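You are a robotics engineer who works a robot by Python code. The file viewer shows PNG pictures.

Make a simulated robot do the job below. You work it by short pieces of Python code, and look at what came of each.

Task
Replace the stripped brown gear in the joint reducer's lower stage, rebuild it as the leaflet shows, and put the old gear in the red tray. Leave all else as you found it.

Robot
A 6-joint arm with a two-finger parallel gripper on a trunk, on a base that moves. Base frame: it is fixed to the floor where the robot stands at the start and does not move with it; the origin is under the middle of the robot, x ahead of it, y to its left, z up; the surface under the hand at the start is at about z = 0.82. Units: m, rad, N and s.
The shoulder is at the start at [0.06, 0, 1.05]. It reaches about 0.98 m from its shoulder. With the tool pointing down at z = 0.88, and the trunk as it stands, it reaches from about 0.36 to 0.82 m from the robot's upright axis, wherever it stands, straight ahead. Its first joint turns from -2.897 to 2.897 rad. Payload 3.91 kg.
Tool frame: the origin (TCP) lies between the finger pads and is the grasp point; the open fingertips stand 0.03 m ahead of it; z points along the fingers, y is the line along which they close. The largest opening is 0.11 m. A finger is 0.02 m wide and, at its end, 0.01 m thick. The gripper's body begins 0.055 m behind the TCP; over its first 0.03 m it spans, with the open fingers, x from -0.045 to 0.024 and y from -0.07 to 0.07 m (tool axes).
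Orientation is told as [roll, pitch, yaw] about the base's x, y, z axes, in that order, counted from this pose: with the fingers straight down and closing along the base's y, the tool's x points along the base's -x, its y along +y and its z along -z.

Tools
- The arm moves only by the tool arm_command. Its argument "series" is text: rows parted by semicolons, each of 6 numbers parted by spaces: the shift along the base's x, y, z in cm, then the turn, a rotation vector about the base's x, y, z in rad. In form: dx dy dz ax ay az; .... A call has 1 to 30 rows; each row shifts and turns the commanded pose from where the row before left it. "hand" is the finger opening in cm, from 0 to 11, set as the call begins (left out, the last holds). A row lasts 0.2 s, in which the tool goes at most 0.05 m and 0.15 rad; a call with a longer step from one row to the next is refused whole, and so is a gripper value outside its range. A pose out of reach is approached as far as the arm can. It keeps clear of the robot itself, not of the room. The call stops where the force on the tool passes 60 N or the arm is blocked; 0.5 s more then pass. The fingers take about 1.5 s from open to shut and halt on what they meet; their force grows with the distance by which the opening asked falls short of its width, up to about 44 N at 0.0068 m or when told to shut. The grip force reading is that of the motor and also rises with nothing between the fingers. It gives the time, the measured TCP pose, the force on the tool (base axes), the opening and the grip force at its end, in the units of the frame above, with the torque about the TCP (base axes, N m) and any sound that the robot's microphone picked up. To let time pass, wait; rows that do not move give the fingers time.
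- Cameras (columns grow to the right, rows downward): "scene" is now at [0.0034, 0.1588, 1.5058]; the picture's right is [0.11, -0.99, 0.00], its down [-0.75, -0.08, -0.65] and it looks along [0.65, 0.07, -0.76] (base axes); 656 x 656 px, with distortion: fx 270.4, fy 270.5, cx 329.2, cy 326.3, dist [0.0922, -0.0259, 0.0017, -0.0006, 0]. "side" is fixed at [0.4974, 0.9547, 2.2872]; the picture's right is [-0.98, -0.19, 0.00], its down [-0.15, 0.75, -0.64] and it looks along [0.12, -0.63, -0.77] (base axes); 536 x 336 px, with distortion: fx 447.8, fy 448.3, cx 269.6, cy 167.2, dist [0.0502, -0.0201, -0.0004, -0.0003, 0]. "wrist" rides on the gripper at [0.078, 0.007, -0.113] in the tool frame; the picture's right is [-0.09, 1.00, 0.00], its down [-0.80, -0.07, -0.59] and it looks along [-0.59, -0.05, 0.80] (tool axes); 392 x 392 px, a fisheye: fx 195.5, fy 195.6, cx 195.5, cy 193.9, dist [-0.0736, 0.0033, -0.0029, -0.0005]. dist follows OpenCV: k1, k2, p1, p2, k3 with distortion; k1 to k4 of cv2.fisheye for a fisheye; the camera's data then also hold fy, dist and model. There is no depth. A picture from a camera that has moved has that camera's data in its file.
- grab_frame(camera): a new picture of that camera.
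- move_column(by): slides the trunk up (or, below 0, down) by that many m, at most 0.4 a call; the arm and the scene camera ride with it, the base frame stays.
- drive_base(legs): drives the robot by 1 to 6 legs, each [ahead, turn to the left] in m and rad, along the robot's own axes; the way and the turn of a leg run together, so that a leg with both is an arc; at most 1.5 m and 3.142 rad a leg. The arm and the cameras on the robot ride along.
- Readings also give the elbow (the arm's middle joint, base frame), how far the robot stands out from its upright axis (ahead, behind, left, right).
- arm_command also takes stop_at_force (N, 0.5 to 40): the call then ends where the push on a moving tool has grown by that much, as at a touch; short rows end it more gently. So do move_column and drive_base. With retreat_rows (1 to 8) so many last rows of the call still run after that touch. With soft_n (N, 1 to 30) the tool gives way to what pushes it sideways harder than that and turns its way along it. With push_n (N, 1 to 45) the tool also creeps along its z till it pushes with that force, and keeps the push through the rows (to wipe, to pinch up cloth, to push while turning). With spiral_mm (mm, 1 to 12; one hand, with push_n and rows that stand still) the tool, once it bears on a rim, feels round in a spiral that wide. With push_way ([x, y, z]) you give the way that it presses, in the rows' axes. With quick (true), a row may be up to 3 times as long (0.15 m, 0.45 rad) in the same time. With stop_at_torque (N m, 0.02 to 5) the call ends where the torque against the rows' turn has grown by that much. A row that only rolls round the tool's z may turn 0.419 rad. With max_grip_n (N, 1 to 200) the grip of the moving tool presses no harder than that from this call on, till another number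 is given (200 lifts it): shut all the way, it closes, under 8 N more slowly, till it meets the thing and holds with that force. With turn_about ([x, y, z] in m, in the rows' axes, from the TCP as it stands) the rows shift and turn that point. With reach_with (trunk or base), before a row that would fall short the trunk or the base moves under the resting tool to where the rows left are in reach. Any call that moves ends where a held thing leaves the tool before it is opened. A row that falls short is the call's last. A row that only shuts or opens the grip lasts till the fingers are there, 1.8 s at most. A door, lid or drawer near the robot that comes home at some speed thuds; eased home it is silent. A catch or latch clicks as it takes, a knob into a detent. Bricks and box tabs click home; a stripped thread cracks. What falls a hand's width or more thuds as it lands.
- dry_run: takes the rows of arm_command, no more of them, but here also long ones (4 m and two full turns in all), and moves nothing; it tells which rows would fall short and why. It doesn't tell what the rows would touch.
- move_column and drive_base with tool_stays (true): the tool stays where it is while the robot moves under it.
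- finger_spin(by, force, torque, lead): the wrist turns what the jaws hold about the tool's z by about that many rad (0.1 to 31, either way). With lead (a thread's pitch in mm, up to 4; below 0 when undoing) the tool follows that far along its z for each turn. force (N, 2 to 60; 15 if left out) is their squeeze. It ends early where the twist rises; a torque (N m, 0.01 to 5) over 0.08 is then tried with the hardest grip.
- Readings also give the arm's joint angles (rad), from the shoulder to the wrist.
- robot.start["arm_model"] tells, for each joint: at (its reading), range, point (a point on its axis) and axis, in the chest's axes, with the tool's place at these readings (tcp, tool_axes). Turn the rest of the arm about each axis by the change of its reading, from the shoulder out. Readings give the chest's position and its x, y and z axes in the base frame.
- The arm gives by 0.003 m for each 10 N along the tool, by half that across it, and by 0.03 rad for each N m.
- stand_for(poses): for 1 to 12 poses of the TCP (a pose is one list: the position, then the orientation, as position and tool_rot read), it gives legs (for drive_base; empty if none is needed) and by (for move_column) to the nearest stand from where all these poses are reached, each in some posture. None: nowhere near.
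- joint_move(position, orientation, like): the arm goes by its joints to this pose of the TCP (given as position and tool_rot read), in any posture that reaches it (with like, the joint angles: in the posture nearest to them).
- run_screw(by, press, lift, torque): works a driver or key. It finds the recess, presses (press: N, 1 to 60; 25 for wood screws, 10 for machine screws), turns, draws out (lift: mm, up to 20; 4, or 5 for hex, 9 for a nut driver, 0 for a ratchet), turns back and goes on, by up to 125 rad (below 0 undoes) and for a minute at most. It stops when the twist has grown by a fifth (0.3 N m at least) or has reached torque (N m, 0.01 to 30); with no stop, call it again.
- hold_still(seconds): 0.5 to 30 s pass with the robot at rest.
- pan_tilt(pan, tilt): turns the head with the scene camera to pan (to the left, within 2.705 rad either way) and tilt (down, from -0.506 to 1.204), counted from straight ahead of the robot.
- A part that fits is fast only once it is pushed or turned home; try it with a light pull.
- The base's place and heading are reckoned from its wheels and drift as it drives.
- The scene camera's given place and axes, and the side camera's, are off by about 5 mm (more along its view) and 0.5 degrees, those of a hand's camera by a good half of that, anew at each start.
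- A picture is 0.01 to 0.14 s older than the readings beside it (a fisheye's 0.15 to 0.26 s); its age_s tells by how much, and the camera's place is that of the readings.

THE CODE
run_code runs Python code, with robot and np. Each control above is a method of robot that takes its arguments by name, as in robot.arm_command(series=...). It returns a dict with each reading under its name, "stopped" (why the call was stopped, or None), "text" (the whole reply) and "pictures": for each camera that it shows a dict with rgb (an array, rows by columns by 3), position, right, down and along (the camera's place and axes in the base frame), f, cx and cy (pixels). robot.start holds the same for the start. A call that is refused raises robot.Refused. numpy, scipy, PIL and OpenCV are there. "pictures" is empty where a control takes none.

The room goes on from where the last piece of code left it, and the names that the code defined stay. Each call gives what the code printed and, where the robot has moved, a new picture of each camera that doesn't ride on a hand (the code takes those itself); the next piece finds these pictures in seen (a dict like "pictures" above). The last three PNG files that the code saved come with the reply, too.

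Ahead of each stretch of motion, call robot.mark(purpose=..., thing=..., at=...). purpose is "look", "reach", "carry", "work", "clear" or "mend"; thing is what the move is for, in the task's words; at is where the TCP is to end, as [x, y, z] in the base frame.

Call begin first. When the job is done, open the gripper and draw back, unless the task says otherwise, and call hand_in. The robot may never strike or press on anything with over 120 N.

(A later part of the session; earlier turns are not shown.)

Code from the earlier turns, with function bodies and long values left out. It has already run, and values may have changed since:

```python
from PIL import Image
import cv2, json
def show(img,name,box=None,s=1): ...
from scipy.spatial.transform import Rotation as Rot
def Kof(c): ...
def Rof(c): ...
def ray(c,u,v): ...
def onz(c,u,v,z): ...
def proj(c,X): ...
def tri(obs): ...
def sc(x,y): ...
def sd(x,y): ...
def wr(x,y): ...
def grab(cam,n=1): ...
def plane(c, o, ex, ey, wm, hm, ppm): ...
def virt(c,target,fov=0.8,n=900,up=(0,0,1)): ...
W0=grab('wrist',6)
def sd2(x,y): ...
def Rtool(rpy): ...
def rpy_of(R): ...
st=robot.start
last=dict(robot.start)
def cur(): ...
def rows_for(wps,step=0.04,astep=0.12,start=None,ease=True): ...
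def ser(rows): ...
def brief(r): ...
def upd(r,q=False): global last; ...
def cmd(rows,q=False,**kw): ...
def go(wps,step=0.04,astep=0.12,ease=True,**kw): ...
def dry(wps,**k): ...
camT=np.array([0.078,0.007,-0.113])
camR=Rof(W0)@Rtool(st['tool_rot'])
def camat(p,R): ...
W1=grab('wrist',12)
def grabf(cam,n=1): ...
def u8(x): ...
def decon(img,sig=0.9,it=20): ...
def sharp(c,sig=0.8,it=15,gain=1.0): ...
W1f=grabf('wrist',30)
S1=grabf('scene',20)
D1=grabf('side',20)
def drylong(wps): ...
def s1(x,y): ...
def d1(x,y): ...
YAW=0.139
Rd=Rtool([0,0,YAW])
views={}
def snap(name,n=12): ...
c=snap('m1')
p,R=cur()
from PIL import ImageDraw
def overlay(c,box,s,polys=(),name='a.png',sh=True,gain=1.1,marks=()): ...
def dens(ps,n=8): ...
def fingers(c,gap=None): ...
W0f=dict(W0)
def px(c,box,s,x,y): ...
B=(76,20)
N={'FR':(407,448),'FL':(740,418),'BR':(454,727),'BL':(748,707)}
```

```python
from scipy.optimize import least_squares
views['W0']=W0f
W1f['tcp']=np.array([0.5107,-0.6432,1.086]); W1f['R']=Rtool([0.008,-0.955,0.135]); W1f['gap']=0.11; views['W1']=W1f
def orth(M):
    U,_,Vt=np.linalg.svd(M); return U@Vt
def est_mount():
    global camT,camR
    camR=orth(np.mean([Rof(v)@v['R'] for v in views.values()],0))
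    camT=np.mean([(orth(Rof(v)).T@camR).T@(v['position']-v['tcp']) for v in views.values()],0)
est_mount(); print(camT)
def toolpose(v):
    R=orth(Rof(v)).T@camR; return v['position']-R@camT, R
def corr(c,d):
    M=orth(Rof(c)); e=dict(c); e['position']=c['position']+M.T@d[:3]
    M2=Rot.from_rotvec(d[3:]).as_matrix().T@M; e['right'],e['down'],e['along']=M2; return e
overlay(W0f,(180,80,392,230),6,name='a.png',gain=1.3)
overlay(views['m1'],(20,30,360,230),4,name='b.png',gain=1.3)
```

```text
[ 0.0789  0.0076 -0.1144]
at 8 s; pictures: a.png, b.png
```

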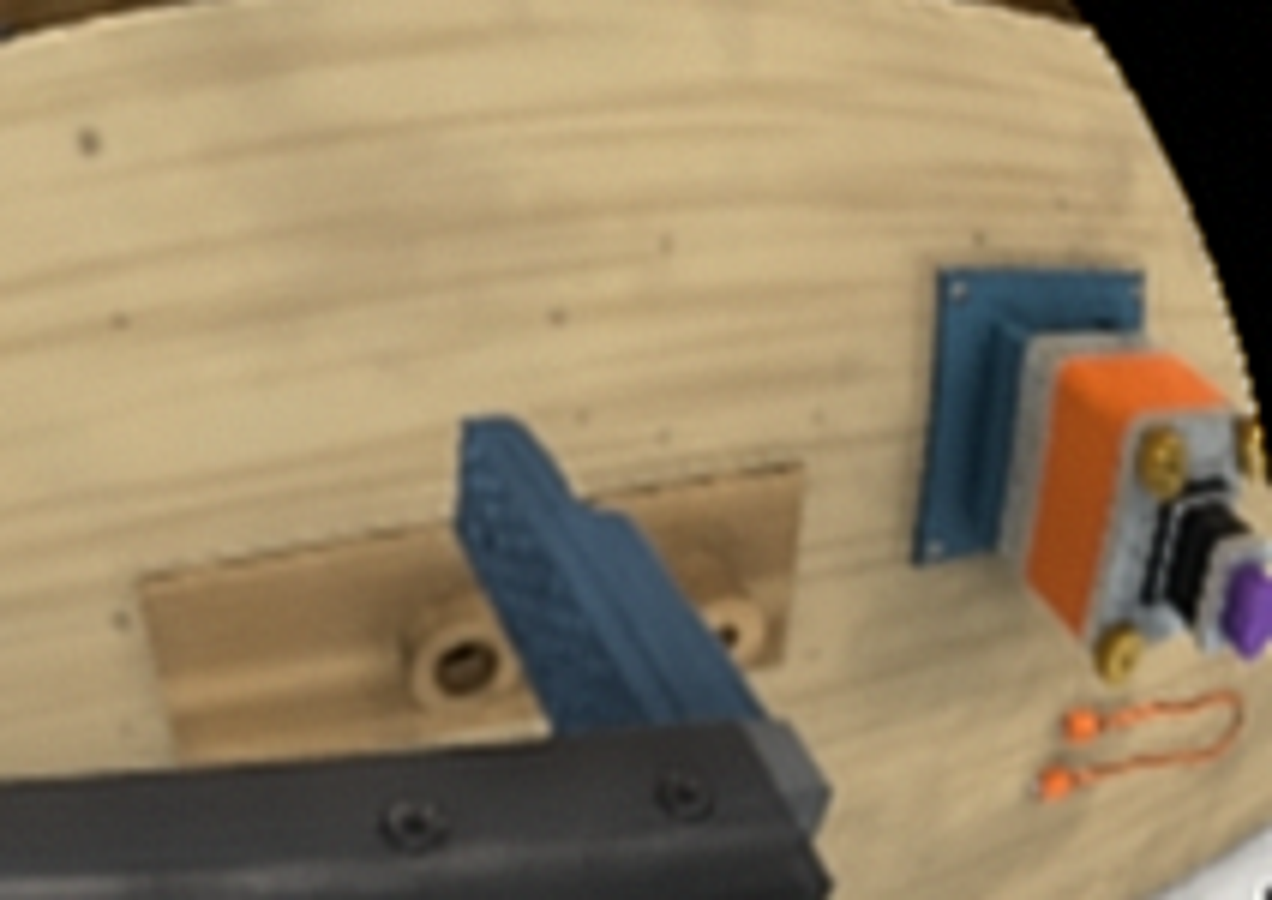

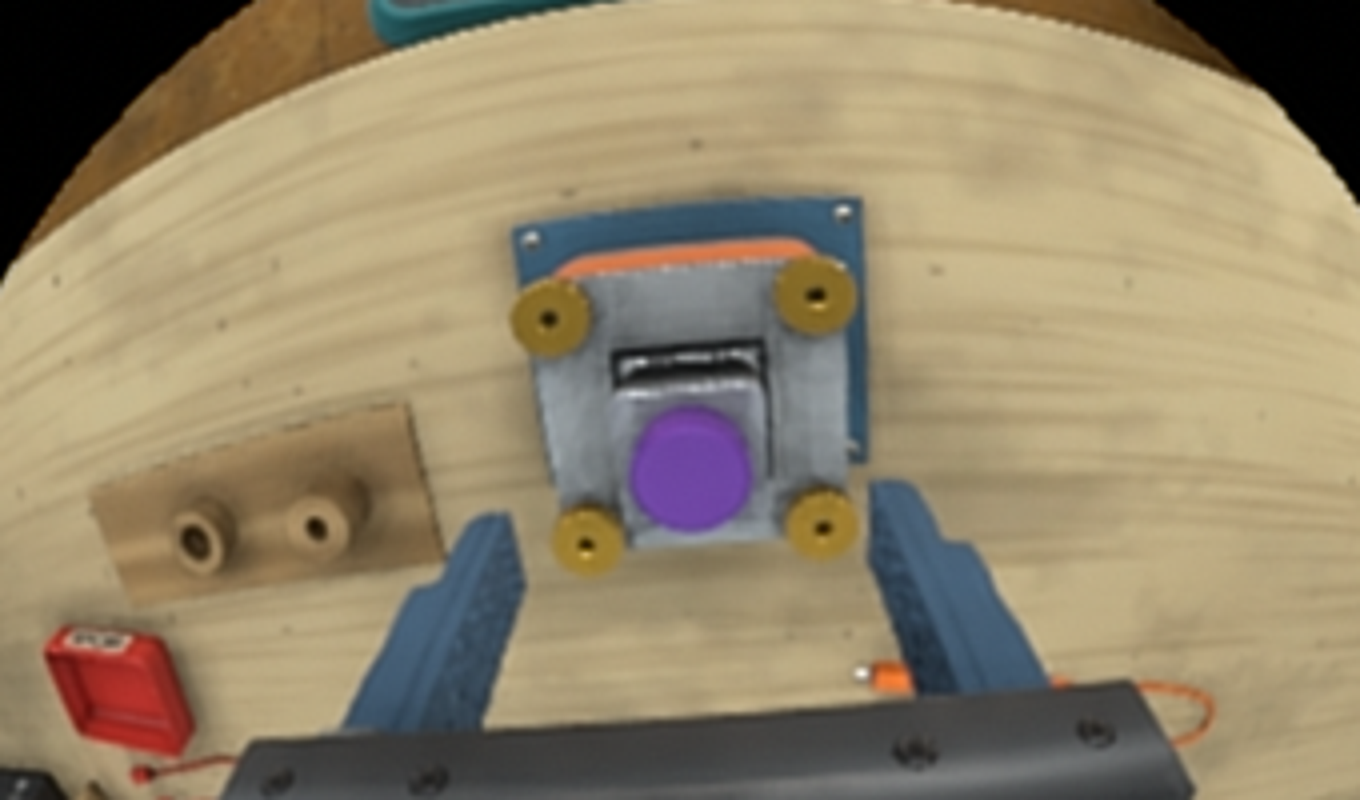

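```python
views_fixed={'S1':S1,'D1':D1}
def V(n): return views[n] if n in views else views_fixed[n]
def o(n,box,s,x,y): return (n,box[0]+x/s-.5,box[1]+y/s-.5)
w0=lambda x,y:o('W0',(180,80),6,x,y); m1=lambda x,y:o('m1',(20,30),4,x,y); m1b=lambda x,y:o('m1',(76,20),5,x,y)
S_=lambda x,y:o('S1',(290,255),10,x,y); D_=lambda x,y:o('D1',(180,180),8,x,y)
OBS={'t_a':[w0(89,141),m1(56,280),D_(1240,116)],
't_b':[w0(558,317),m1(222,324),D_(1090,328),S_(1114,933)],
't_c':[w0(666,243),m1(275,265),D_(1135,403),S_(1038,1087)],
't_d':[w0(818,415),m1(412,363),D_(989,516),S_(795,904)],
't_e':[w0(979,237),m1(568,192),D_(1139,687),S_(540,1090)],
't_f':[w0(1060,203),m1(696,145),D_(1180,803),S_(354,1138)],
't_g':[w0(581,416),m1(246,383),D_(1015,339)],
't_h':[w0(661,435),m1(298,389),D_(988,393),S_(1007,903)],
't_i':[m1(936,270),D_(1040,1018),S_(27,973)],
't_j':[m1(847,634),D_(593,832),S_(182,526)],
'post1':[w0(727,635),m1(317,528),D_(860,366),S_(957,678)],
'post2':[w0(467,668),m1(196,541),D_(863,214)],
'FR':[w0(1166,461),m1b(407,448),D_(1078,572),S_(516,750)],
'FL':[m1b(740,418),D_(1080,741),S_(234,752)],
'BR':[w0(1122,654),m1b(454,727),D_(894,569),S_(501,553)],
'BL':[m1b(748,707),D_(891,736),S_(238,555)],
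'spare':[S_(668,132),D_(171,479)],
'knob':[S_(374,552),D_(990,603),m1b(586,645)],
}
fm=lambda x,y:o('m1',(100,130),7,x,y); fw=lambda x,y:o('W0',(80,130),6,x,y)
# (view obs, side, xsign)
FOBS=[(fm(331,197),-1,1),(fm(360,322),-1,-1),(fm(962,143),1,1),(fm(958,285),1,-1),(fw(296,184),-1,1),(fw(321,289),-1,-1),(fw(1062,120),1,1),(fw(1055,228),1,-1)]
FEDGE=[(fm(286,575),-1),(fm(1040,512),1),(fw(235,497),-1),(fw(1155,432),1)]
def BA(verbose=True):
    global dW,dS,dD,ZT,PT
    est_mount()
    names=list(OBS); X0=[tri([(V(n),u,v) for n,u,v in OBS[k]])[0] for k in names]
    def res(x,detail=False):
        dW,dS,dD=x[:6],x[6:12],x[12:18]; zt=x[18]; hw=x[19]; tz=x[20]; gb=x[21]; X=x[22:].reshape(-1,3)
        cams={n:corr(V(n),dW) for n in views}; cams['S1']=corr(S1,dS); cams['D1']=corr(D1,dD)
        r=[dW[:3]/0.003,dW[3:]/0.005,dS[:3]/0.006,dS[3:]/0.009,dD[:3]/0.006,dD[3:]/0.009,[(hw-0.01)/0.0007,(tz-0.03)/0.0005,gb/0.0004]]
        det={}
        for k,Xk in zip(names,X):
            e=[(proj(cams[n],Xk)-[u,v]) for n,u,v in OBS[k]]; det[k]=np.round(e,1).tolist()
            r+= [q/0.25 for q in e]
            if k.startswith('t_'): r.append([(Xk[2]-zt)/0.0001])
        for i,((n,u,v),sg,xs) in enumerate(FOBS):
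            p,R=toolpose(V(n)); e=proj(cams[n],p+R@[xs*hw,sg*(V(n)['gap']+gb)/2,tz])-[u,v]; r.append(e/0.35); det['f%d'%i]=np.round(e,1).tolist()
        for i,((n,u,v),sg) in enumerate(FEDGE):
            p,R=toolpose(V(n)); a=p+R@[-hw,sg*(V(n)['gap']+gb)/2,0]; d=ray(cams[n],u,v); nn=np.cross(R[:,2],a-cams[n]['position']); nn/=np.linalg.norm(nn)
            r.append([d@nn*195/0.35]); det['e%d'%i]=round(d@nn*195,2)
        return det if detail else np.concatenate(r)
    x0=np.r_[np.zeros(18),0.815,0.01,0.03,0,np.ravel(X0)]
    s=least_squares(res,x0,x_scale=0.003,loss='soft_l1',f_scale=2)
    x=s.x; dW,dS,dD,ZT=x[:6],x[6:12],x[12:18],x[18]; PT=dict(zip(names,x[22:].reshape(-1,3)))
    sd_=np.sqrt(np.diag(np.linalg.inv(s.jac.T@s.jac)))
    print('dW',dW,'+-',sd_[:6],'\ndS',dS,'\ndD',dD,'\nZT',ZT,sd_[18],'hw,tz,gb',x[19:22],'cost',s.cost)
    if verbose:
        for k,v in res(x,True).items(): print(k,PT.get(k,''),v)
BA()
```

```text
dW [ 0.0014  0.0035  0.0006 -0.0023  0.0041  0.0055] +- [0.0002 0.0006 0.0008 0.0029 0.0013 0.0006] 
dS [-0.001  -0.0035  0.0029  0.0007  0.0024 -0.0023] 
dD [-0.0067  0.0009 -0.0046  0.003   0.0029  0.0051] 
ZT 0.8161986641061444 0.0009183840211257295 hw,tz,gb [0.0092 0.0301 0.0002] cost 204.20772341973313
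t_a [ 0.4461 -0.1628  0.8162] [[0.0, -0.1], [-0.1, 0.2], [-0.1, 0.1]]
t_b [ 0.5064 -0.0205  0.8162] [[0.2, -0.0], [0.2, 0.3], [-0.2, 0.2], [4.3, 9.1]]
t_c [0.4795 0.0167 0.8162] [[-0.1, -0.0], [0.0, -0.1], [0.0, -0.0], [-0.1, -0.2]]
t_d [0.5397 0.0901 0.8162] [[-0.4, -0.0], [0.2, -0.0], [0.1, -0.2], [-0.2, -0.1]]
t_e [0.4609 0.1649 0.8162] [[-0.1, -0.1], [0.1, 0.1], [0.1, -0.2], [-0.0, -0.1]]
t_f [0.4378 0.2181 0.8162] [[0.1, 0.0], [0.0, -0.2], [-0.1, -0.1], [0.1, -0.1]]
t_g [ 0.5411 -0.0095  0.8162] [[0.2, -0.1], [-0.0, 0.1], [-0.0, -0.2]]
t_h [0.5484 0.0231 0.8162] [[0.3, -0.1], [-0.2, 0.2], [0.4, -0.2], [-0.1, -0.2]]
t_i [0.4855 0.3266 0.8162] [[0.0, 0.1], [0.1, -0.1], [0.0, 0.0]]
t_j [0.6846 0.3104 0.8162] [[-0.3, -0.2], [-0.4, 8.4], [0.1, 0.1]]
post1 [0.6087 0.0434 0.8528] [[-0.2, 0.4], [0.1, -0.2], [0.3, -0.1], [-0.2, -0.0]]
post2 [ 0.6226 -0.0511  0.8395] [[-0.0, -0.2], [-0.0, 0.4], [0.2, 0.1]]
FR [0.4966 0.1788 0.9293] [[0.0, 0.5], [-0.1, -0.2], [-0.2, 0.3], [0.0, 0.2]]
FL [0.4858 0.2565 0.9314] [[0.1, 0.0], [0.0, -0.0], [0.1, 0.1]]
BR [0.5736 0.1897 0.929 ] [[-0.1, 0.3], [0.1, -0.2], [0.0, -0.2], [0.0, 0.0]]
BL [0.5635 0.2672 0.9292] [[0.1, -0.0], [-0.2, -0.2], [0.1, 0.1]]
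spare [0.9193 0.1482 0.8275] [[-0.0, 0.0], [-0.0, -0.0]]
knob [0.5301 0.2234 0.9707] [[-0.3, -0.3], [-0.0, 0.3], [-0.2, -0.1]]
f0  [0.5, 0.1]
f1  [0.6, 0.5]
f2  [-0.4, 0.1]
f3  [-0.0, -1.1]
f4  [-0.3, 0.1]
f5  [0.5, 0.3]
f6  [0.1, -0.3]
f7  [0.1, 0.6]
e0  -0.42
e1  -0.02
e2  -0.37
e3  0.08
at 8 s; pictures: none, as the robot has not moved
```

```python
OBS['t_b']=OBS['t_b'][:3]; OBS['t_j']=[OBS['t_j'][0],OBS['t_j'][2]]
BA(False)
C=np.mean([PT[k] for k in('FR','FL','BR','BL')],0); print(C)
YAW=0.137; Rd=Rtool([0,0,YAW])
def L(x,y,z): return np.array([C[0]+x*np.cos(YAW)-y*np.sin(YAW),C[1]+x*np.sin(YAW)+y*np.cos(YAW),z])
def Linv(p):
    d=np.array(p[:2])-C[:2]; return np.array([d[0]*np.cos(YAW)+d[1]*np.sin(YAW),-d[0]*np.sin(YAW)+d[1]*np.cos(YAW),p[2]])
def sq(h,z,cx=0,cy=0): return dens([L(cx+a*h,cy+b*h,z) for a,b in[(1,1),(1,-1),(-1,-1),(-1,1),(1,1)]])
def circ(p,r,n=40): 
    t=np.linspace(0,2*np.pi,n); return np.array(p)+r*np.c_[np.cos(t),np.sin(t),0*t]
def Wc(n): return corr(views[n],dW)
polys=[(sq(0.048,0.921),'red'),(sq(0.048,0.915),'red'),(sq(0.048,0.873),'red'),(sq(0.0175,0.957),'lime'),(sq(0.021,0.926),'yellow'),(circ(L(0,0,0.971),0.014),'cyan')]+[(circ(PT[k],0.012),'cyan') for k in('FR','FL','BR','BL')]
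overlay(Wc('m1'),(140,75,245,180),10,polys,'a.png',gain=1.4)
overlay(corr(S1,dS),(298,298,358,368),15,polys,'b.png',gain=1.3)
overlay(Wc('W0'),(320,115,392,205),12,polys,'c.png',gain=1.4)
```

```text
dW [ 0.0013  0.003   0.0005 -0.0056  0.0044  0.0054] +- [0.0002 0.0006 0.0008 0.0031 0.0013 0.0006] 
dS [ 0.0006 -0.0008  0.0047  0.0046  0.0003 -0.0035] 
dD [-0.0037  0.0036  0.      0.0044  0.0013  0.0068] 
ZT 0.8160996292515736 0.0009219830379515758 hw,tz,gb [0.0092 0.03   0.0003] cost 34.33235385390029
[0.5301 0.2231 0.93  ]
at 8 s; pictures: a.png, b.png, c.png
```

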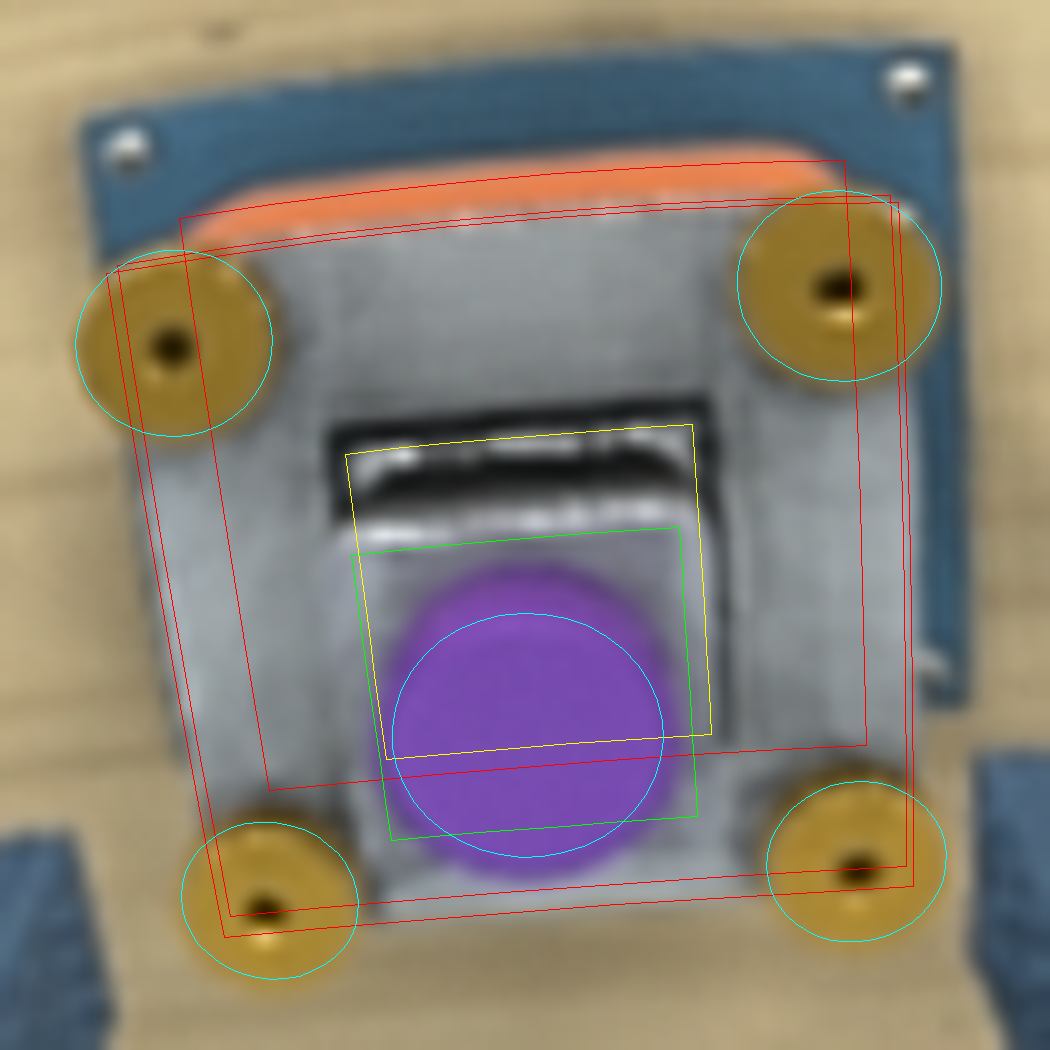

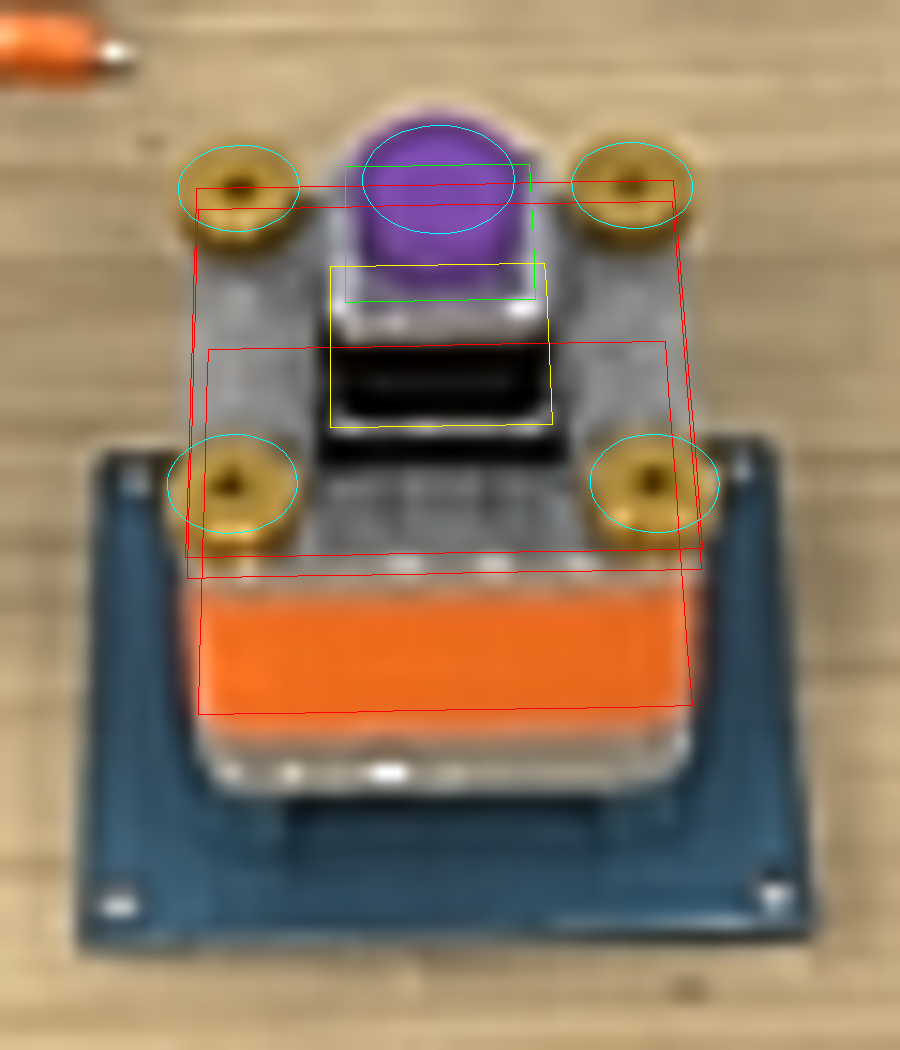

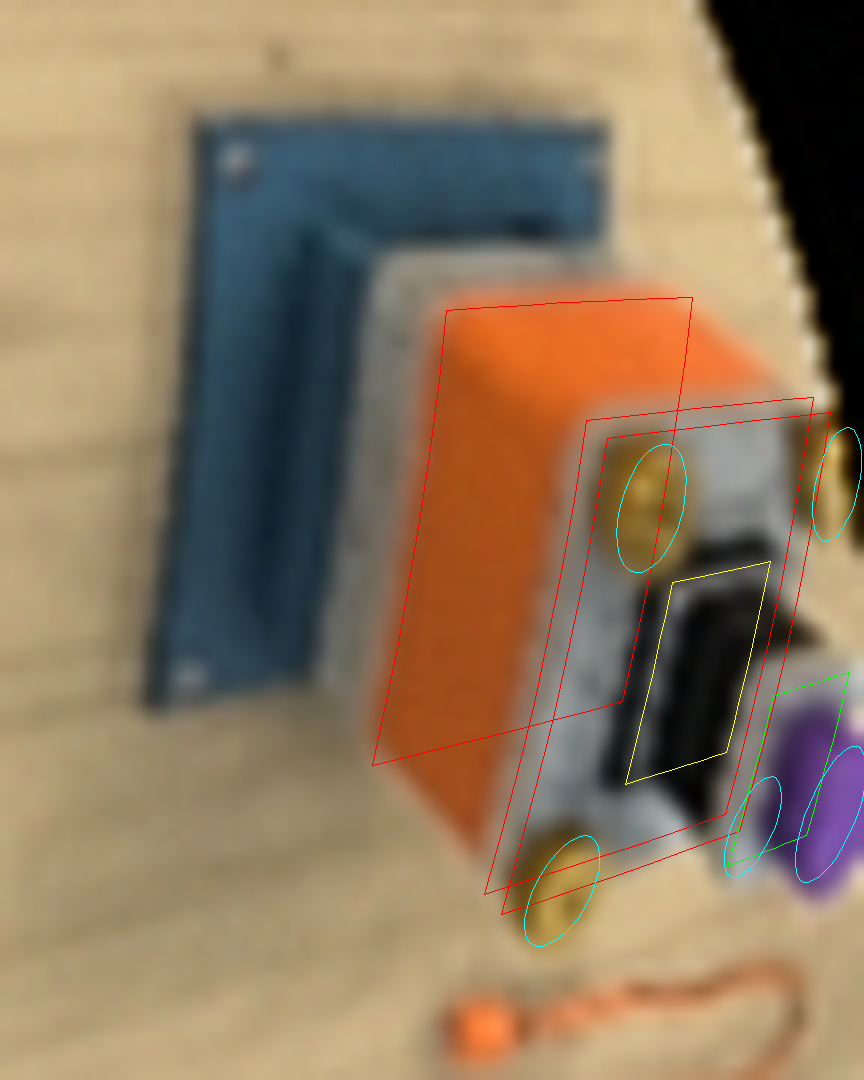

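```python
def cur():
    c=robot.grab_frame(camera='wrist')['pictures']['wrist']; return toolpose(c)
def snap(name,n=12):
    c=grabf('wrist',n); c['tcp']=np.array(last['position']); c['R']=Rtool(last['tool_rot']); c['gap']=last['finger_gap']; views[name]=c; return corr(c,dW)
MOUNT=[]
def upd(r,q=False):
    global last
    if 'position' in r:
        last=r
        c=robot.grab_frame(camera='wrist')['pictures']['wrist']; p,R=toolpose(c)
        MOUNT.append((np.array(r['position']),Rtool(r['tool_rot']),c['position'],Rof(c)))
    if not q:
        brief(r); print('    cam-derived',p,rpy_of(R),'local',Linv(p)*1000)
    return r
r=go([(L(0,0,1.0),Rd),(L(0,0,0.964),Rd)],step=0.025,hand=5.8)
c=snap('m2')
overlay(c,(90,50,310,220),6,polys,'a.png',gain=1.4)
```

```text
{'time_s': 9.9, 'position': [0.5286, 0.2224, 0.9636], 'tool_rot': [-0.001, 0.002, 0.144], 'ft_force': [0.0, 0.4, -0.1], 'wrist_torque': [0.0, 0.01, 0.03], 'finger_gap': 0.058, 'finger_force': 0.0, 'stopped': None}
    joint angles: [-0.445, 0.483, 0.0, 1.819, 0.0, 0.841, 0.302] | joints allow a turn about the tool's z of: [2.618, -3.316]
    cam-derived [0.5291 0.2243 0.9616] [0.0012 0.0011 0.1444] local [ -0.8137   1.3814 961.601 ]
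at 10 s; pictures: scene, side, a.png
```

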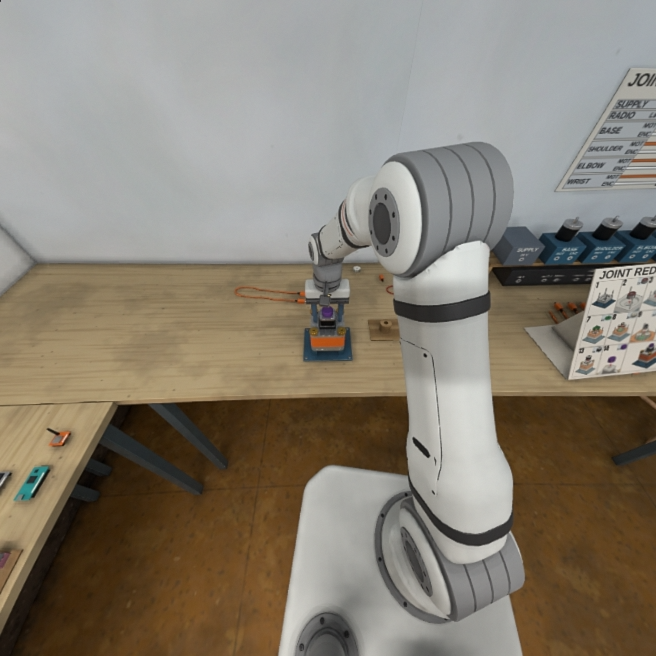

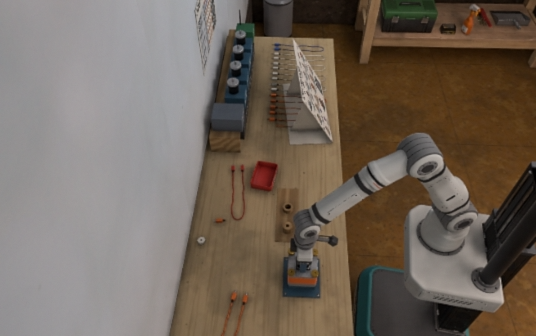

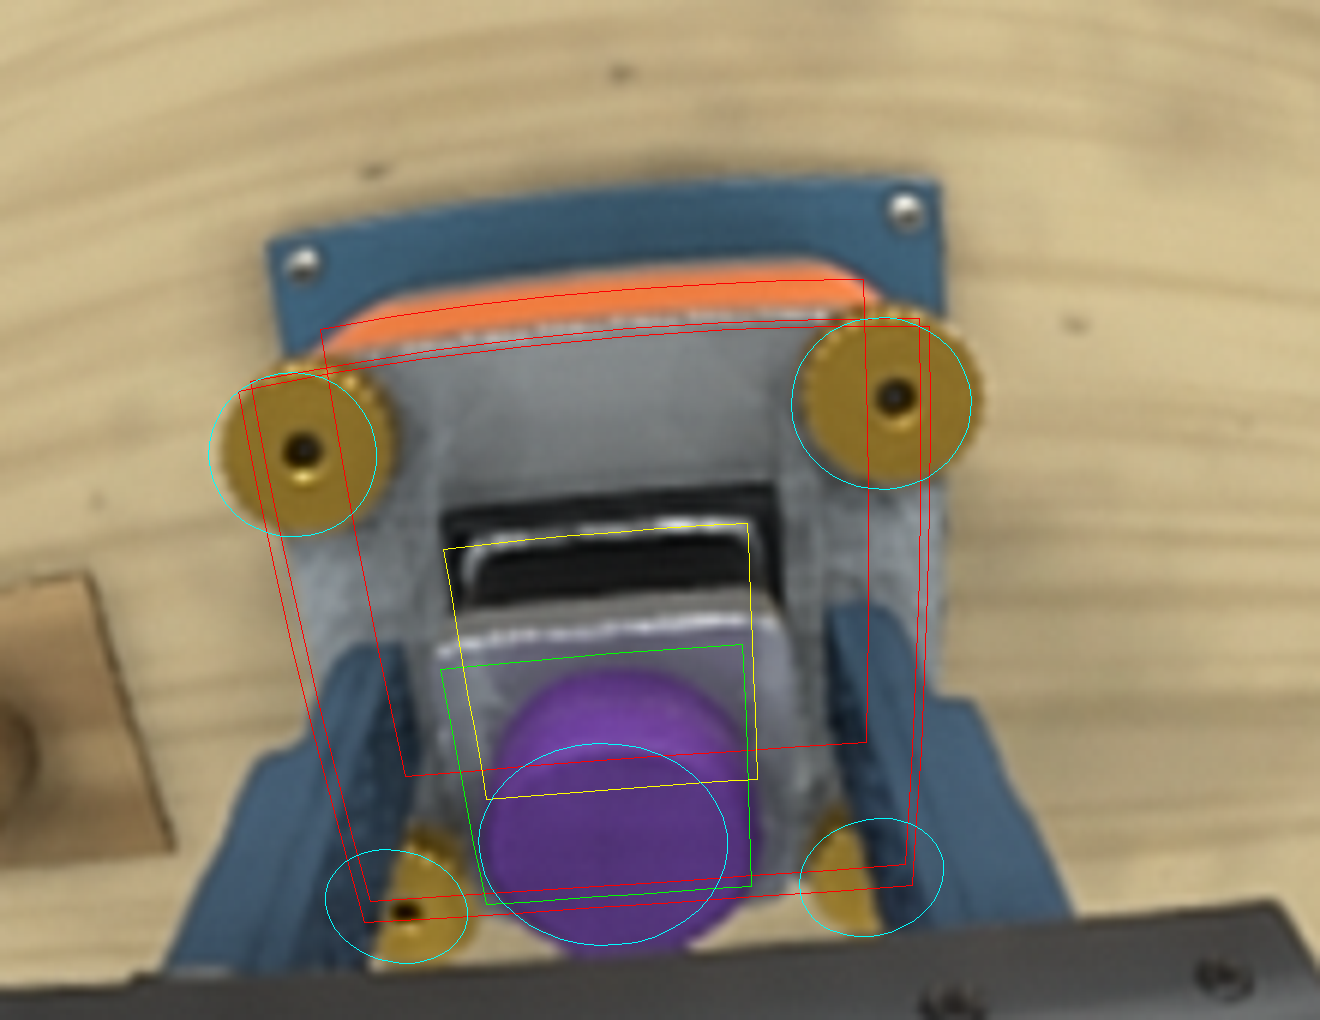

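```python
for i in range(5):
    g=robot.grab_frame(camera='wrist'); k=g['pictures']['wrist']; print(k['position'],k['right'],k['along'],k['age_s'])
AM=st['arm_model']
def FK(r):
    q=np.array(r['joint angles'])-np.array(AM['at']); p=np.array(AM['tcp']); R=np.array(AM['tool_axes']).T
    for i in range(6,-1,-1):
        a=np.array(AM['axis'][i])
        if np.linalg.norm(a)<.5: continue
        Q=Rot.from_rotvec(a/np.linalg.norm(a)*q[i]).as_matrix(); o_=np.array(AM['point'][i]); p=o_+Q@(p-o_); R=Q@R
    A=np.array(r['chest axes']).T
    return np.array(r['chest position'])+A@p, A@R
p,R=FK(last); print(p,rpy_of(R)); print(last['text'])
p,R=FK(st); print(p,rpy_of(R))
import os; print(os.listdir('.'))
```

```text
[0.4501 0.2204 1.0761] [-0.0561  0.9984 -0.0003] [ 0.5927  0.0331 -0.8047] 0.218
[0.4501 0.2204 1.0761] [-0.0561  0.9984 -0.0003] [ 0.5927  0.0331 -0.8047] 0.218
[0.4501 0.2204 1.0761] [-0.0561  0.9984 -0.0003] [ 0.5927  0.0331 -0.8047] 0.218
[0.4501 0.2204 1.0761] [-0.0561  0.9984 -0.0003] [ 0.5927  0.0331 -0.8047] 0.218
[0.4501 0.2204 1.0761] [-0.0561  0.9984 -0.0003] [ 0.5927  0.0331 -0.8047] 0.218
[0.5291 0.2243 0.9625] [-0.0003  0.0012  0.1428]
time_s: 9.9
position: [0.5286, 0.2224, 0.9636]
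tool_rot: [-0.001, 0.002, 0.144]
ft_force: [0.0, 0.4, -0.1]
wrist_torque: [0.0, 0.01, 0.03]
finger_gap: 0.058
finger_force: 0.0
joint angles: [-0.445, 0.483, 0.0, 1.819, 0.0, 0.841, 0.302]
elbow: [0.259, 0.0923, 1.3862]
joints allow a turn about the tool's z of: [2.618, -3.316]
trunk travel left (down, up): [-0.475, 0.135]
robot x, y, heading: [-0.0035, 0.0018, 0.002]
stands out: [0.587, 0.26, 0.282, 0.263]
chest position: [0.0001, 0.0006, 1.0495]
chest axes: [[1.0, 0.0, -0.0001], [0.0, 1.0, 0.0], [0.0001, 0.0, 1.0]]
head pan, tilt: [0.11, 0.857]
[ 0.4661 -0.166   1.0315] [ 0.0001  0.0002 -0.0002]
['now.json', '.link', '.new', 'a.png', '.mark', 'c.png', '.shown', 'printed.txt', 'pics', 'b.png']
at 10 s; pictures: none, as the robot has not moved
```

```python
from scipy import ndimage as ndi
def specks(c,thr=1.0):
    rgb=c['rgb'].astype(np.float32); g=np.log(rgb.mean(2)+5)
    s=1.2
    xx=ndi.gaussian_filter(g,s,order=(0,2)); yy=ndi.gaussian_filter(g,s,order=(2,0)); xy=ndi.gaussian_filter(g,s,order=(1,1))
    lam=(xx+yy)/2-np.sqrt(((xx-yy)/2)**2+xy**2)
    det=np.where(lam>0,np.sqrt(np.maximum(xx*yy-xy**2,0)),0)*s*s*300
    sm=cv2.GaussianBlur(rgb,(0,0),0.8); r_,g_,b_=sm[...,0],sm[...,1],sm[...,2]
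    med=cv2.medianBlur(u8(rgb),7).astype(np.float32)
    t=(g_/(r_+1)>0.83)&(g_/(r_+1)<0.98)&(b_/(r_+1)>0.56)&(b_/(r_+1)<0.83)&(r_>50)
    t=ndi.binary_erosion(t,iterations=4)
    mx=(det==ndi.maximum_filter(det,5))&(det>thr)&t
    out=[]
    for v,u in zip(*np.nonzero(mx)):
        if lam[v,u]*s*s*300<thr*0.6: continue
        p=det[v-1:v+2,u-1:u+2]; gx=(p[1,2]-p[1,0])/2; gy=(p[2,1]-p[0,1])/2
        H=np.array([[p[1,2]+p[1,0]-2*p[1,1],(p[2,2]+p[0,0]-p[0,2]-p[2,0])/4],[0,p[2,1]+p[0,1]-2*p[1,1]]]); H[1,0]=H[0,1]
        try: d=-np.linalg.solve(H,[gx,gy])
        except: continue
        if np.abs(d).max()<1: out.append((u+d[0],v+d[1],det[v,u]))
    return np.array(out).reshape(-1,3)
ims=[]
for n in ('W0','m1','m2'):
    sp=specks(views[n]); views[n]['sp']=sp; print(n,len(sp))
    im=cv2.resize(u8(views[n]['rgb'][:260]),None,fx=3,fy=3,interpolation=cv2.INTER_CUBIC)
    for u,v,a in sp: cv2.circle(im,(int((u+.5)*3),int((v+.5)*3)),9,(255,0,0),1)
    ims.append(im)
show(ims[1],'a.png'); show(ims[2],'b.png')
```

```text
W0 118
m1 213
m2 136
at 10 s; pictures: a.png, b.png
```

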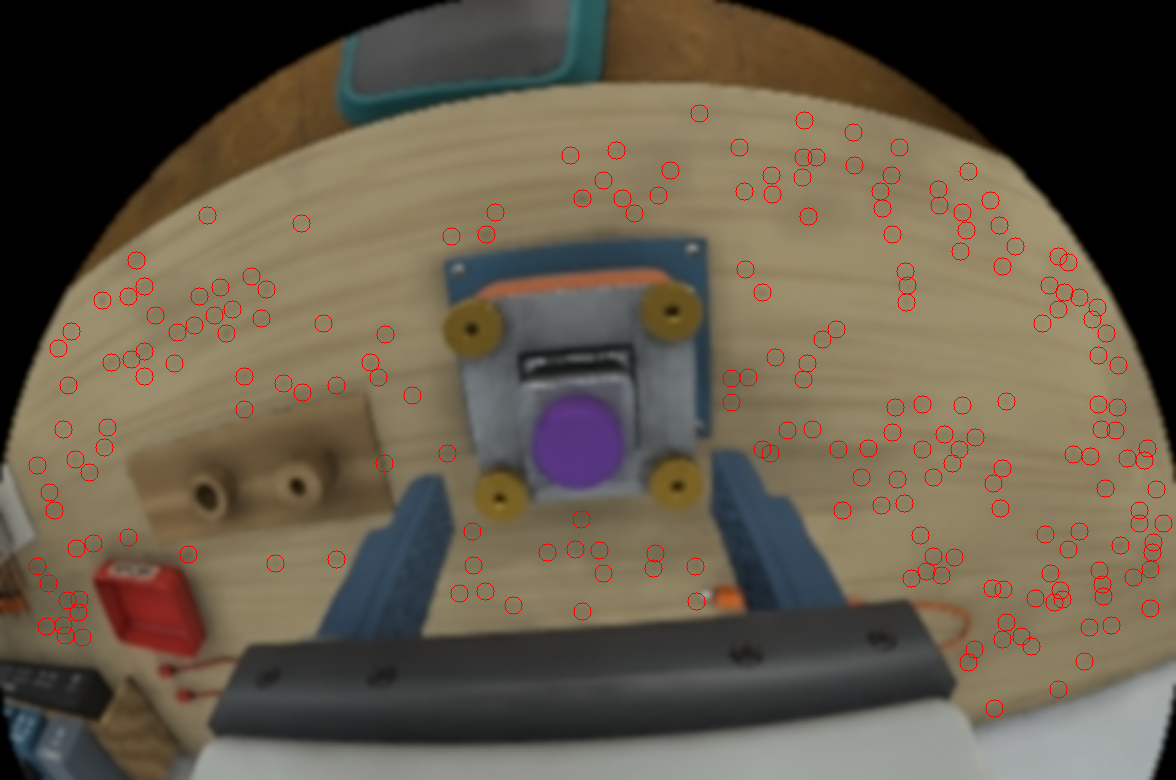

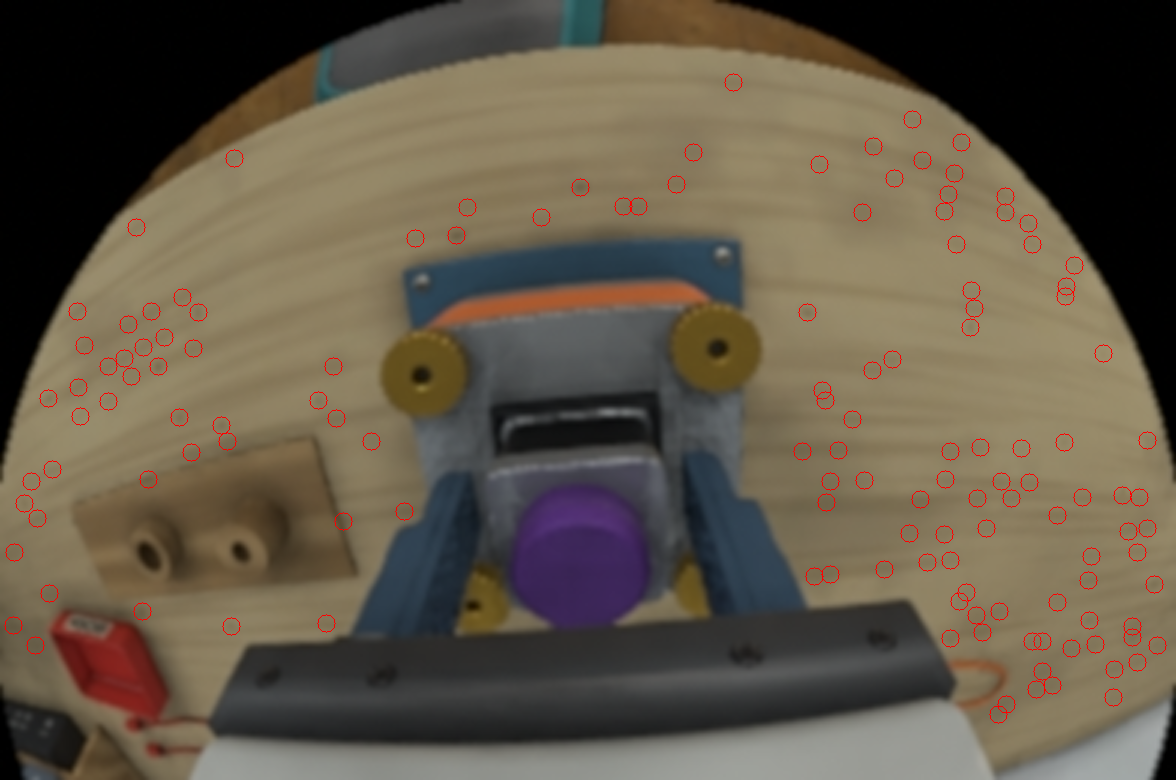

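```python
from scipy.sparse import lil_matrix
from scipy.spatial import cKDTree
camT0=np.array([0.078,0.007,-0.113]); camR0=camR.copy()
mount=np.zeros(6)
def camfrom(v,p,R,m=None):
    m=mount if m is None else m
    e={k:v[k] for k in ('rgb','f','fy','cx','cy','dist','model')}
    M=camR0@R.T; e['position']=p+R@camT0; e['right'],e['down'],e['along']=M
    e['position']=e['position']+R@m[:3]
    M2=Rot.from_rotvec(m[3:]).as_matrix().T@M; e['right'],e['down'],e['along']=M2
    e['tcp']=p; e['R']=R; e['gap']=v.get('gap'); return e
def vpose(v,d=None):
    d=v.get('d',np.zeros(6)) if d is None else d
    return v['tcp']+d[:3], Rot.from_rotvec(d[3:]).as_matrix()@v['R']
def Wc(n): v=views[n]; return camfrom(v,*vpose(v))
mount[:3]=camT+camR0.T@dW[:3]-camT0; mount[3:]=dW[3:]; print(mount)
THR=2.6
def cluster(names,rad=0.003):
    P_=[];I=[]
    for n in names:
        v=views[n]
        if 'sp' not in v: v['sp']=specks(v)
        c=Wc(n)
        for u,vv,a in v['sp']:
            if a<THR or np.hypot(u-195.5,vv-194)>186: continue
            d=ray(c,u,vv)
            if d[2]>-0.5: continue
            X=onz(c,u,vv,ZT); P_.append(X[:2]); I.append((n,u,vv,a))
    P_=np.array(P_); T=cKDTree(P_); used=np.zeros(len(P_),bool); out=[]
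    for i in np.argsort([-k[3] for k in I]):
        if used[i]: continue
        js=[j for j in T.query_ball_point(P_[i],rad) if not used[j]]
        best={}
        for j in js:
            used[j]=True
            if I[j][0] not in best or I[j][3]>I[best[I[j][0]]][3]: best[I[j][0]]=j
        if len(best)>=2: out.append((np.mean([P_[j] for j in best.values()],0),[I[j] for j in best.values()]))
    return out
SP,SR=0.0004,0.0012
def BA2(names,rad=0.003,verbose=True):
    global mount,ZT,PT,MAP,dS,dD,FP
    cl=cluster(names,rad); pn=list(OBS); nv=len(names)
    for k in pn:
        if k not in PT: PT[k]=tri([((Wc(n) if n in views else corr(V(n),dS if n[0]=='S' else dD)),u,v) for n,u,v in OBS[k]])[0]
    o_v=22; o_s=o_v+6*nv; o_p=o_s+2*len(cl)
    per={n:[] for n in names+list(views_fixed)}
    for j,(xy,ob) in enumerate(cl):
        for n,u,v,a in ob: per[n].append((j,u,v,0.12+0.6/a))
    for j,k in enumerate(pn):
        for n,u,v in OBS[k]:
            if n in per: per[n].append((len(cl)+j,u,v,0.25))
    per={n:np.array(a) for n,a in per.items() if len(a)}
    tix=[j for j,k in enumerate(pn) if k.startswith('t_')]
    def res(x,sp=None):
        m=x[:6]; zt=x[18]; hw,tz,gb=x[19:22]
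        X=np.vstack([np.c_[x[o_s:o_p].reshape(-1,2),np.full(len(cl),zt)],x[o_p:].reshape(-1,3)])
        r=[]; 
        def add(a,cols):
            a=np.ravel(a); r.append(a)
            if sp is not None: sp.extend([cols]*len(a) if not isinstance(cols[0],list) else cols)
        add(np.r_[m[:3]/0.003,m[3:]/0.005,x[6:9]/0.006,x[9:12]/0.009,x[12:15]/0.006,x[15:18]/0.009,(hw-0.01)/0.0007,(tz-0.03)/0.0005,gb/0.0004],list(range(22)))
        for n,a in per.items():
            if n in views:
                i=names.index(n); d=x[o_v+6*i:o_v+6*i+6]; c=camfrom(views[n],*vpose(views[n],d),m); base=list(range(6))+list(range(o_v+6*i,o_v+6*i+6))+[18]
            else:
                k=6 if n[0]=='S' else 12; c=corr(V(n),x[k:k+6]); base=list(range(k,k+6))
            j=a[:,0].astype(int); e=(proj(c,X[j])-a[:,1:3])/a[:,3:4]
            cols=None
            if sp is not None:
                cols=[]
                for jj in j:
                    cc=base+([o_s+2*jj,o_s+2*jj+1] if jj<len(cl) else [o_p+3*(jj-len(cl))+t for t in range(3)]); cols+=[cc,cc]
            add(e,cols)
        for i in range(nv):
            d=x[o_v+6*i:o_v+6*i+6]; add(np.r_[d[:3]/SP,d[3:]/SR],list(range(o_v+6*i,o_v+6*i+6)))
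        for j in tix: add([(X[len(cl)+j,2]-zt)/0.0001],[18,o_p+3*j+2])
        c=camfrom(W0f,np.zeros(3),np.eye(3),m); fc=list(range(6))+[19,20,21]
        for (n,u,v),sg,xs in FOBS: add((proj(c,np.array([xs*hw,sg*(V(n)['gap']+gb)/2,tz]))-[u,v])/0.4,fc)
        for (n,u,v),sg in FEDGE:
            nn=np.cross([0,0,1],np.array([-hw,sg*(V(n)['gap']+gb)/2,0])-c['position']); nn/=np.linalg.norm(nn); add([ray(c,u,v)@nn*195/0.4],fc)
        return np.concatenate(r)
    x0=np.r_[mount,dS,dD,ZT,FP,np.ravel([views[n].get('d',np.zeros(6)) for n in names]),np.ravel([c[0] for c in cl]),np.ravel([PT[k] for k in pn])]
    sp=[]; r0=res(x0,sp); S=lil_matrix((len(r0),len(x0)),dtype=int)
    for i,cc in enumerate(sp): S[i,cc]=1
    from scipy.optimize._numdiff import approx_derivative,group_columns
    S=S.tocsr(); grp=group_columns(S); x=x0.copy()
    for it in range(12):
        r=res(x); J=approx_derivative(res,x,method='2-point',abs_step=1e-7,f0=r,sparsity=(S,grp)).tocsr()
        wv=1/(1+(r/2.0)**2); Jw=J.multiply(wv[:,None]).tocsr(); H=(J.T@Jw).toarray(); dx=-np.linalg.solve(H+1e-3*np.eye(len(x)),Jw.T@r); x+=dx
        if np.abs(dx).max()<5e-6: break
    sdv=np.sqrt(np.diag(np.linalg.inv(H)))
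    mount,dS,dD,ZT,FP=x[:6],x[6:12],x[12:18],x[18],x[19:22]
    for i,n in enumerate(names): views[n]['d']=x[o_v+6*i:o_v+6*i+6]
    MAP=x[o_s:o_p].reshape(-1,2); PT.update(dict(zip(pn,x[o_p:].reshape(-1,3))))
    print('mount',mount*1000,'+-',sdv[:6]*1000,'ZT',ZT,sdv[18],'FP',FP,'nspecks',len(cl),'rms',np.sqrt(np.mean(np.minimum(r,3)**2)),'out',(np.abs(r)>3).sum(),len(r))
    if verbose:
        for i,n in enumerate(names): print(n,len(per.get(n,[])),np.round(views[n]['d']*1000,2))
FP=np.array([0.0093,0.03,0.0002])
m2=lambda x,y:o('m2',(90,50),6,x,y)
OBS['FR'].append(m2(302,451)); OBS['FL'].append(m2(895,397)); OBS['BR'].append(m2(405,912))
BA2(['W0','m1','m2'],0.004); BA2(['W0','m1','m2'],0.002)
for k in PT: 
    if k[:2]!='t_': print(k,PT[k])
```

```text
[-0.002   0.0017 -0.0028 -0.0056  0.0044  0.0054]
mount [-1.8533  1.4568 -2.6208 -6.8582  5.9127  4.7648] +- [0.4903 0.251  0.8607 2.6407 1.412  1.2548] ZT 0.8174011697228208 0.0010573879192763177 FP [0.0092 0.03   0.0002] nspecks 26 rms 0.7010559019475797 out 3 313
W0 25 [0.04 0.01 0.19 0.49 0.18 0.25]
m1 43 [-1.64  0.02  0.25 -1.05  0.42  0.54]
m2 23 [ 0.29 -0.04 -0.58  0.47 -0.77 -1.05]
mount [-1.8695  1.3988 -2.6356 -6.6879  6.2621  4.7917] +- [0.4909 0.2543 0.8608 2.6488 1.434  1.2555] ZT 0.8174407059788001 0.001057577394604465 FP [0.0092 0.03   0.0002] nspecks 24 rms 0.6868671894587821 out 2 305
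W0 23 [ 0.04  0.01  0.18  0.51  0.18 -0.08]
m1 41 [-1.61  0.01  0.25 -0.99  0.43  0.83]
m2 23 [ 0.29 -0.02 -0.56  0.44 -0.77 -0.88]
post1 [0.6085 0.0436 0.8543]
post2 [ 0.6222 -0.0508  0.8409]
FR [0.4962 0.1784 0.9302]
FL [0.4847 0.2558 0.9328]
BR [0.5728 0.1894 0.9304]
BL [0.5622 0.2666 0.9308]
spare [0.9161 0.1496 0.8316]
knob [0.5291 0.223  0.9717]
at 10 s; pictures: none, as the robot has not moved
```

```python
SP,SR=0.0008,0.0015
BA2(['W0','m1','m2'],0.002)
C=np.mean([PT[k] for k in('FR','FL','BR','BL')],0); print(C)
print(Linv(Wc('m2')['tcp'])*1000, rpy_of(Wc('m2')['R']))
def locate(v,verbose=True,rad=(5,2.0,1.2)):
    if 'sp' not in v: v['sp']=specks(v)
    sp=v['sp'][v['sp'][:,2]>THR*0.7]; X=np.c_[MAP,np.full(len(MAP),ZT)]; d=np.zeros(6); n=0; rms=0
    if len(sp)>=3:
        T=cKDTree(sp[:,:2])
        for rd in rad:
            c=camfrom(v,*vpose(v,d)); q=proj(c,X); dist,j=T.query(q); ok=(dist<rd)&(np.hypot(q[:,0]-195.5,q[:,1]-194)<186)
            n=ok.sum()
            if n<3: break
            sg=(0.15+0.6/sp[j[ok],2])[:,None]
            f=lambda d: np.r_[((proj(camfrom(v,*vpose(v,d)),X[ok])-sp[j[ok],:2])/sg).ravel(),d[:3]/SP/1.3,d[3:]/SR/1.3]
            s=least_squares(f,d,x_scale=0.001,loss='cauchy',f_scale=2); d=s.x; rms=np.sqrt(np.mean(s.fun**2))
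    v['d']=d
    p,R=vpose(v)
    if verbose: print('    vis n=%d rms=%.2f'%(n,rms),'d',np.round(d*1000,1),'pos',p,'rpy',rpy_of(R),'local',np.round(Linv(p)*1000,2))
    return p,R
nsn=[0]
def snap(name=None,n=8,verbose=True):
    c=grabf('wrist',n); c['tcp']=np.array(last['position']); c['R']=Rtool(last['tool_rot']); c['gap']=last['finger_gap']; c['r']={k:v for k,v in last.items() if k!='pictures'}
    if name is None: nsn[0]+=1; name='v%d'%nsn[0]
    views[name]=c; locate(c,verbose); last['_v']=name
    return Wc(name)
def cur():
    if '_v' not in last: snap(verbose=False)
    return vpose(views[last['_v']])
def brief(r):
    print('t=%.1f'%r['time_s'],'pos',r['position'],'rot',r['tool_rot'],'F',r['ft_force'],'T',r['wrist_torque'],'gap',r['finger_gap'],'gf',r['finger_force'],'STOP:%s'%r['stopped'] if r['stopped'] else '')
    extra=[l for l in r['text'].split('\n') if not any(l.startswith(k) for k in ('time_s','position','tool_rot','ft_force','wrist_torque','finger_gap','finger_force','elbow','trunk travel','robot x','stands out','chest','head pan','joint angles','joints allow'))]
    if extra: print('   ',' | '.join(extra))
def upd(r,q=False):
    global last
    if 'position' in r:
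        last=r
        if not q: brief(r)
        snap(verbose=not q)
    return r
def now(): return Wc(last['_v'])
Z='0 0 0 0 0 0'
r=cmd(Z,hand=0)
```

```text
mount [-1.8043  1.5133 -2.5611 -7.3419  5.5932  4.7968] +- [0.5038 0.3103 0.8657 2.8069 1.8035 1.562 ] ZT 0.8173178293576947 0.001300552913577747 FP [0.0092 0.03   0.0002] nspecks 24 rms 0.6370486338054715 out 1 305
W0 23 [ 0.13 -0.12  0.54  0.52  0.37 -0.19]
m1 41 [-1.34  0.1   0.22 -1.04  0.35  0.92]
m2 23 [ 0.66  0.01 -0.72  0.48 -0.96 -0.9 ]
[0.5293 0.2226 0.931 ]
[ -0.1034  -0.1926 962.8785] [-0.0007  0.001   0.1431]
t=11.0 pos [0.5288, 0.2227, 0.9634] rot [-0.001, 0.002, 0.144] F [-0.9, 3.5, 1.2] T [-0.03, 0.04, 0.01] gap 0.0415 gf 43.4 
    mean force: [-0.51, 1.28, 0.18]
    vis n=21 rms=0.48 d [ 0.8  0.4 -0.1  1.6 -0.3 -1.3] pos [0.5296 0.2231 0.9633] rpy [0.0005 0.0014 0.1427] local [  0.34   0.45 963.33]
at 11 s; pictures: scene, side
```

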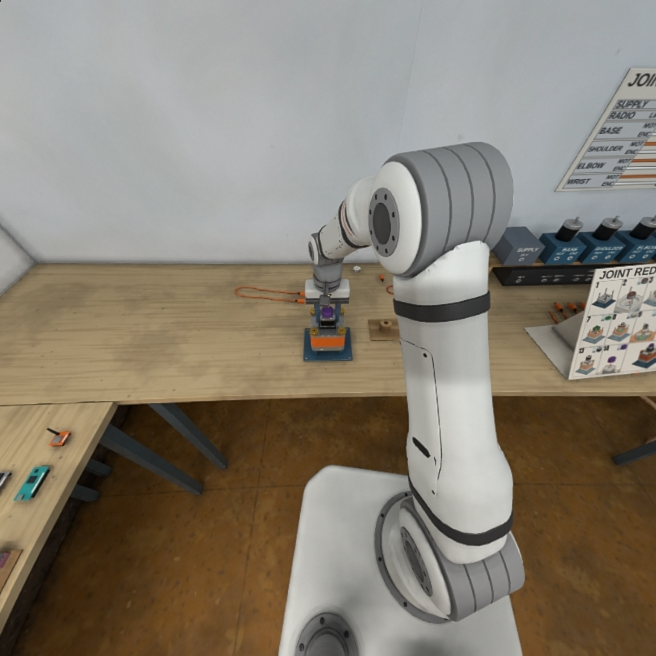

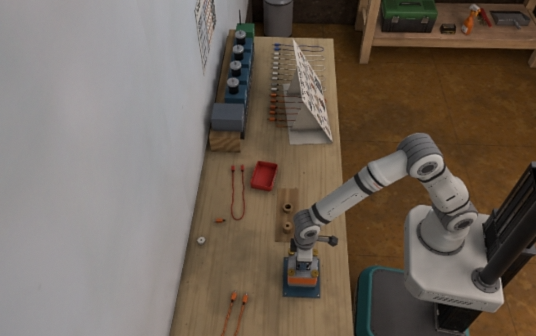

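```python
REC={}
REC['motor_seat']=last['_v']
robot.mark(purpose='work',thing='motor: pull it out of the cover',at=L(0,0,1.0).tolist())
r=cmd('0 0.04 0.2 0 0 0; 0 0 0.3 0 0 0; 0 0 0.4 0 0 0; 0 0 0.5 0 0 0',stop_at_force=25)
overlay(now(),(90,50,310,220),6,name='a.png',gain=1.4)
```

```text
t=12.5 pos [0.53, 0.224, 0.9773] rot [-0.001, 0.002, 0.144] F [-0.3, 0.4, -2.3] T [0.01, 0.05, -0.03] gap 0.0415 gf 43.7 
    heard: pop
    vis n=21 rms=0.45 d [-0.8  0.4  0.4  1.4 -0.6 -1.2] pos [0.5292 0.2244 0.9777] rpy [0.0003 0.0012 0.1428] local [  0.06   1.76 977.72]
at 13 s; pictures: scene, side, a.png
```

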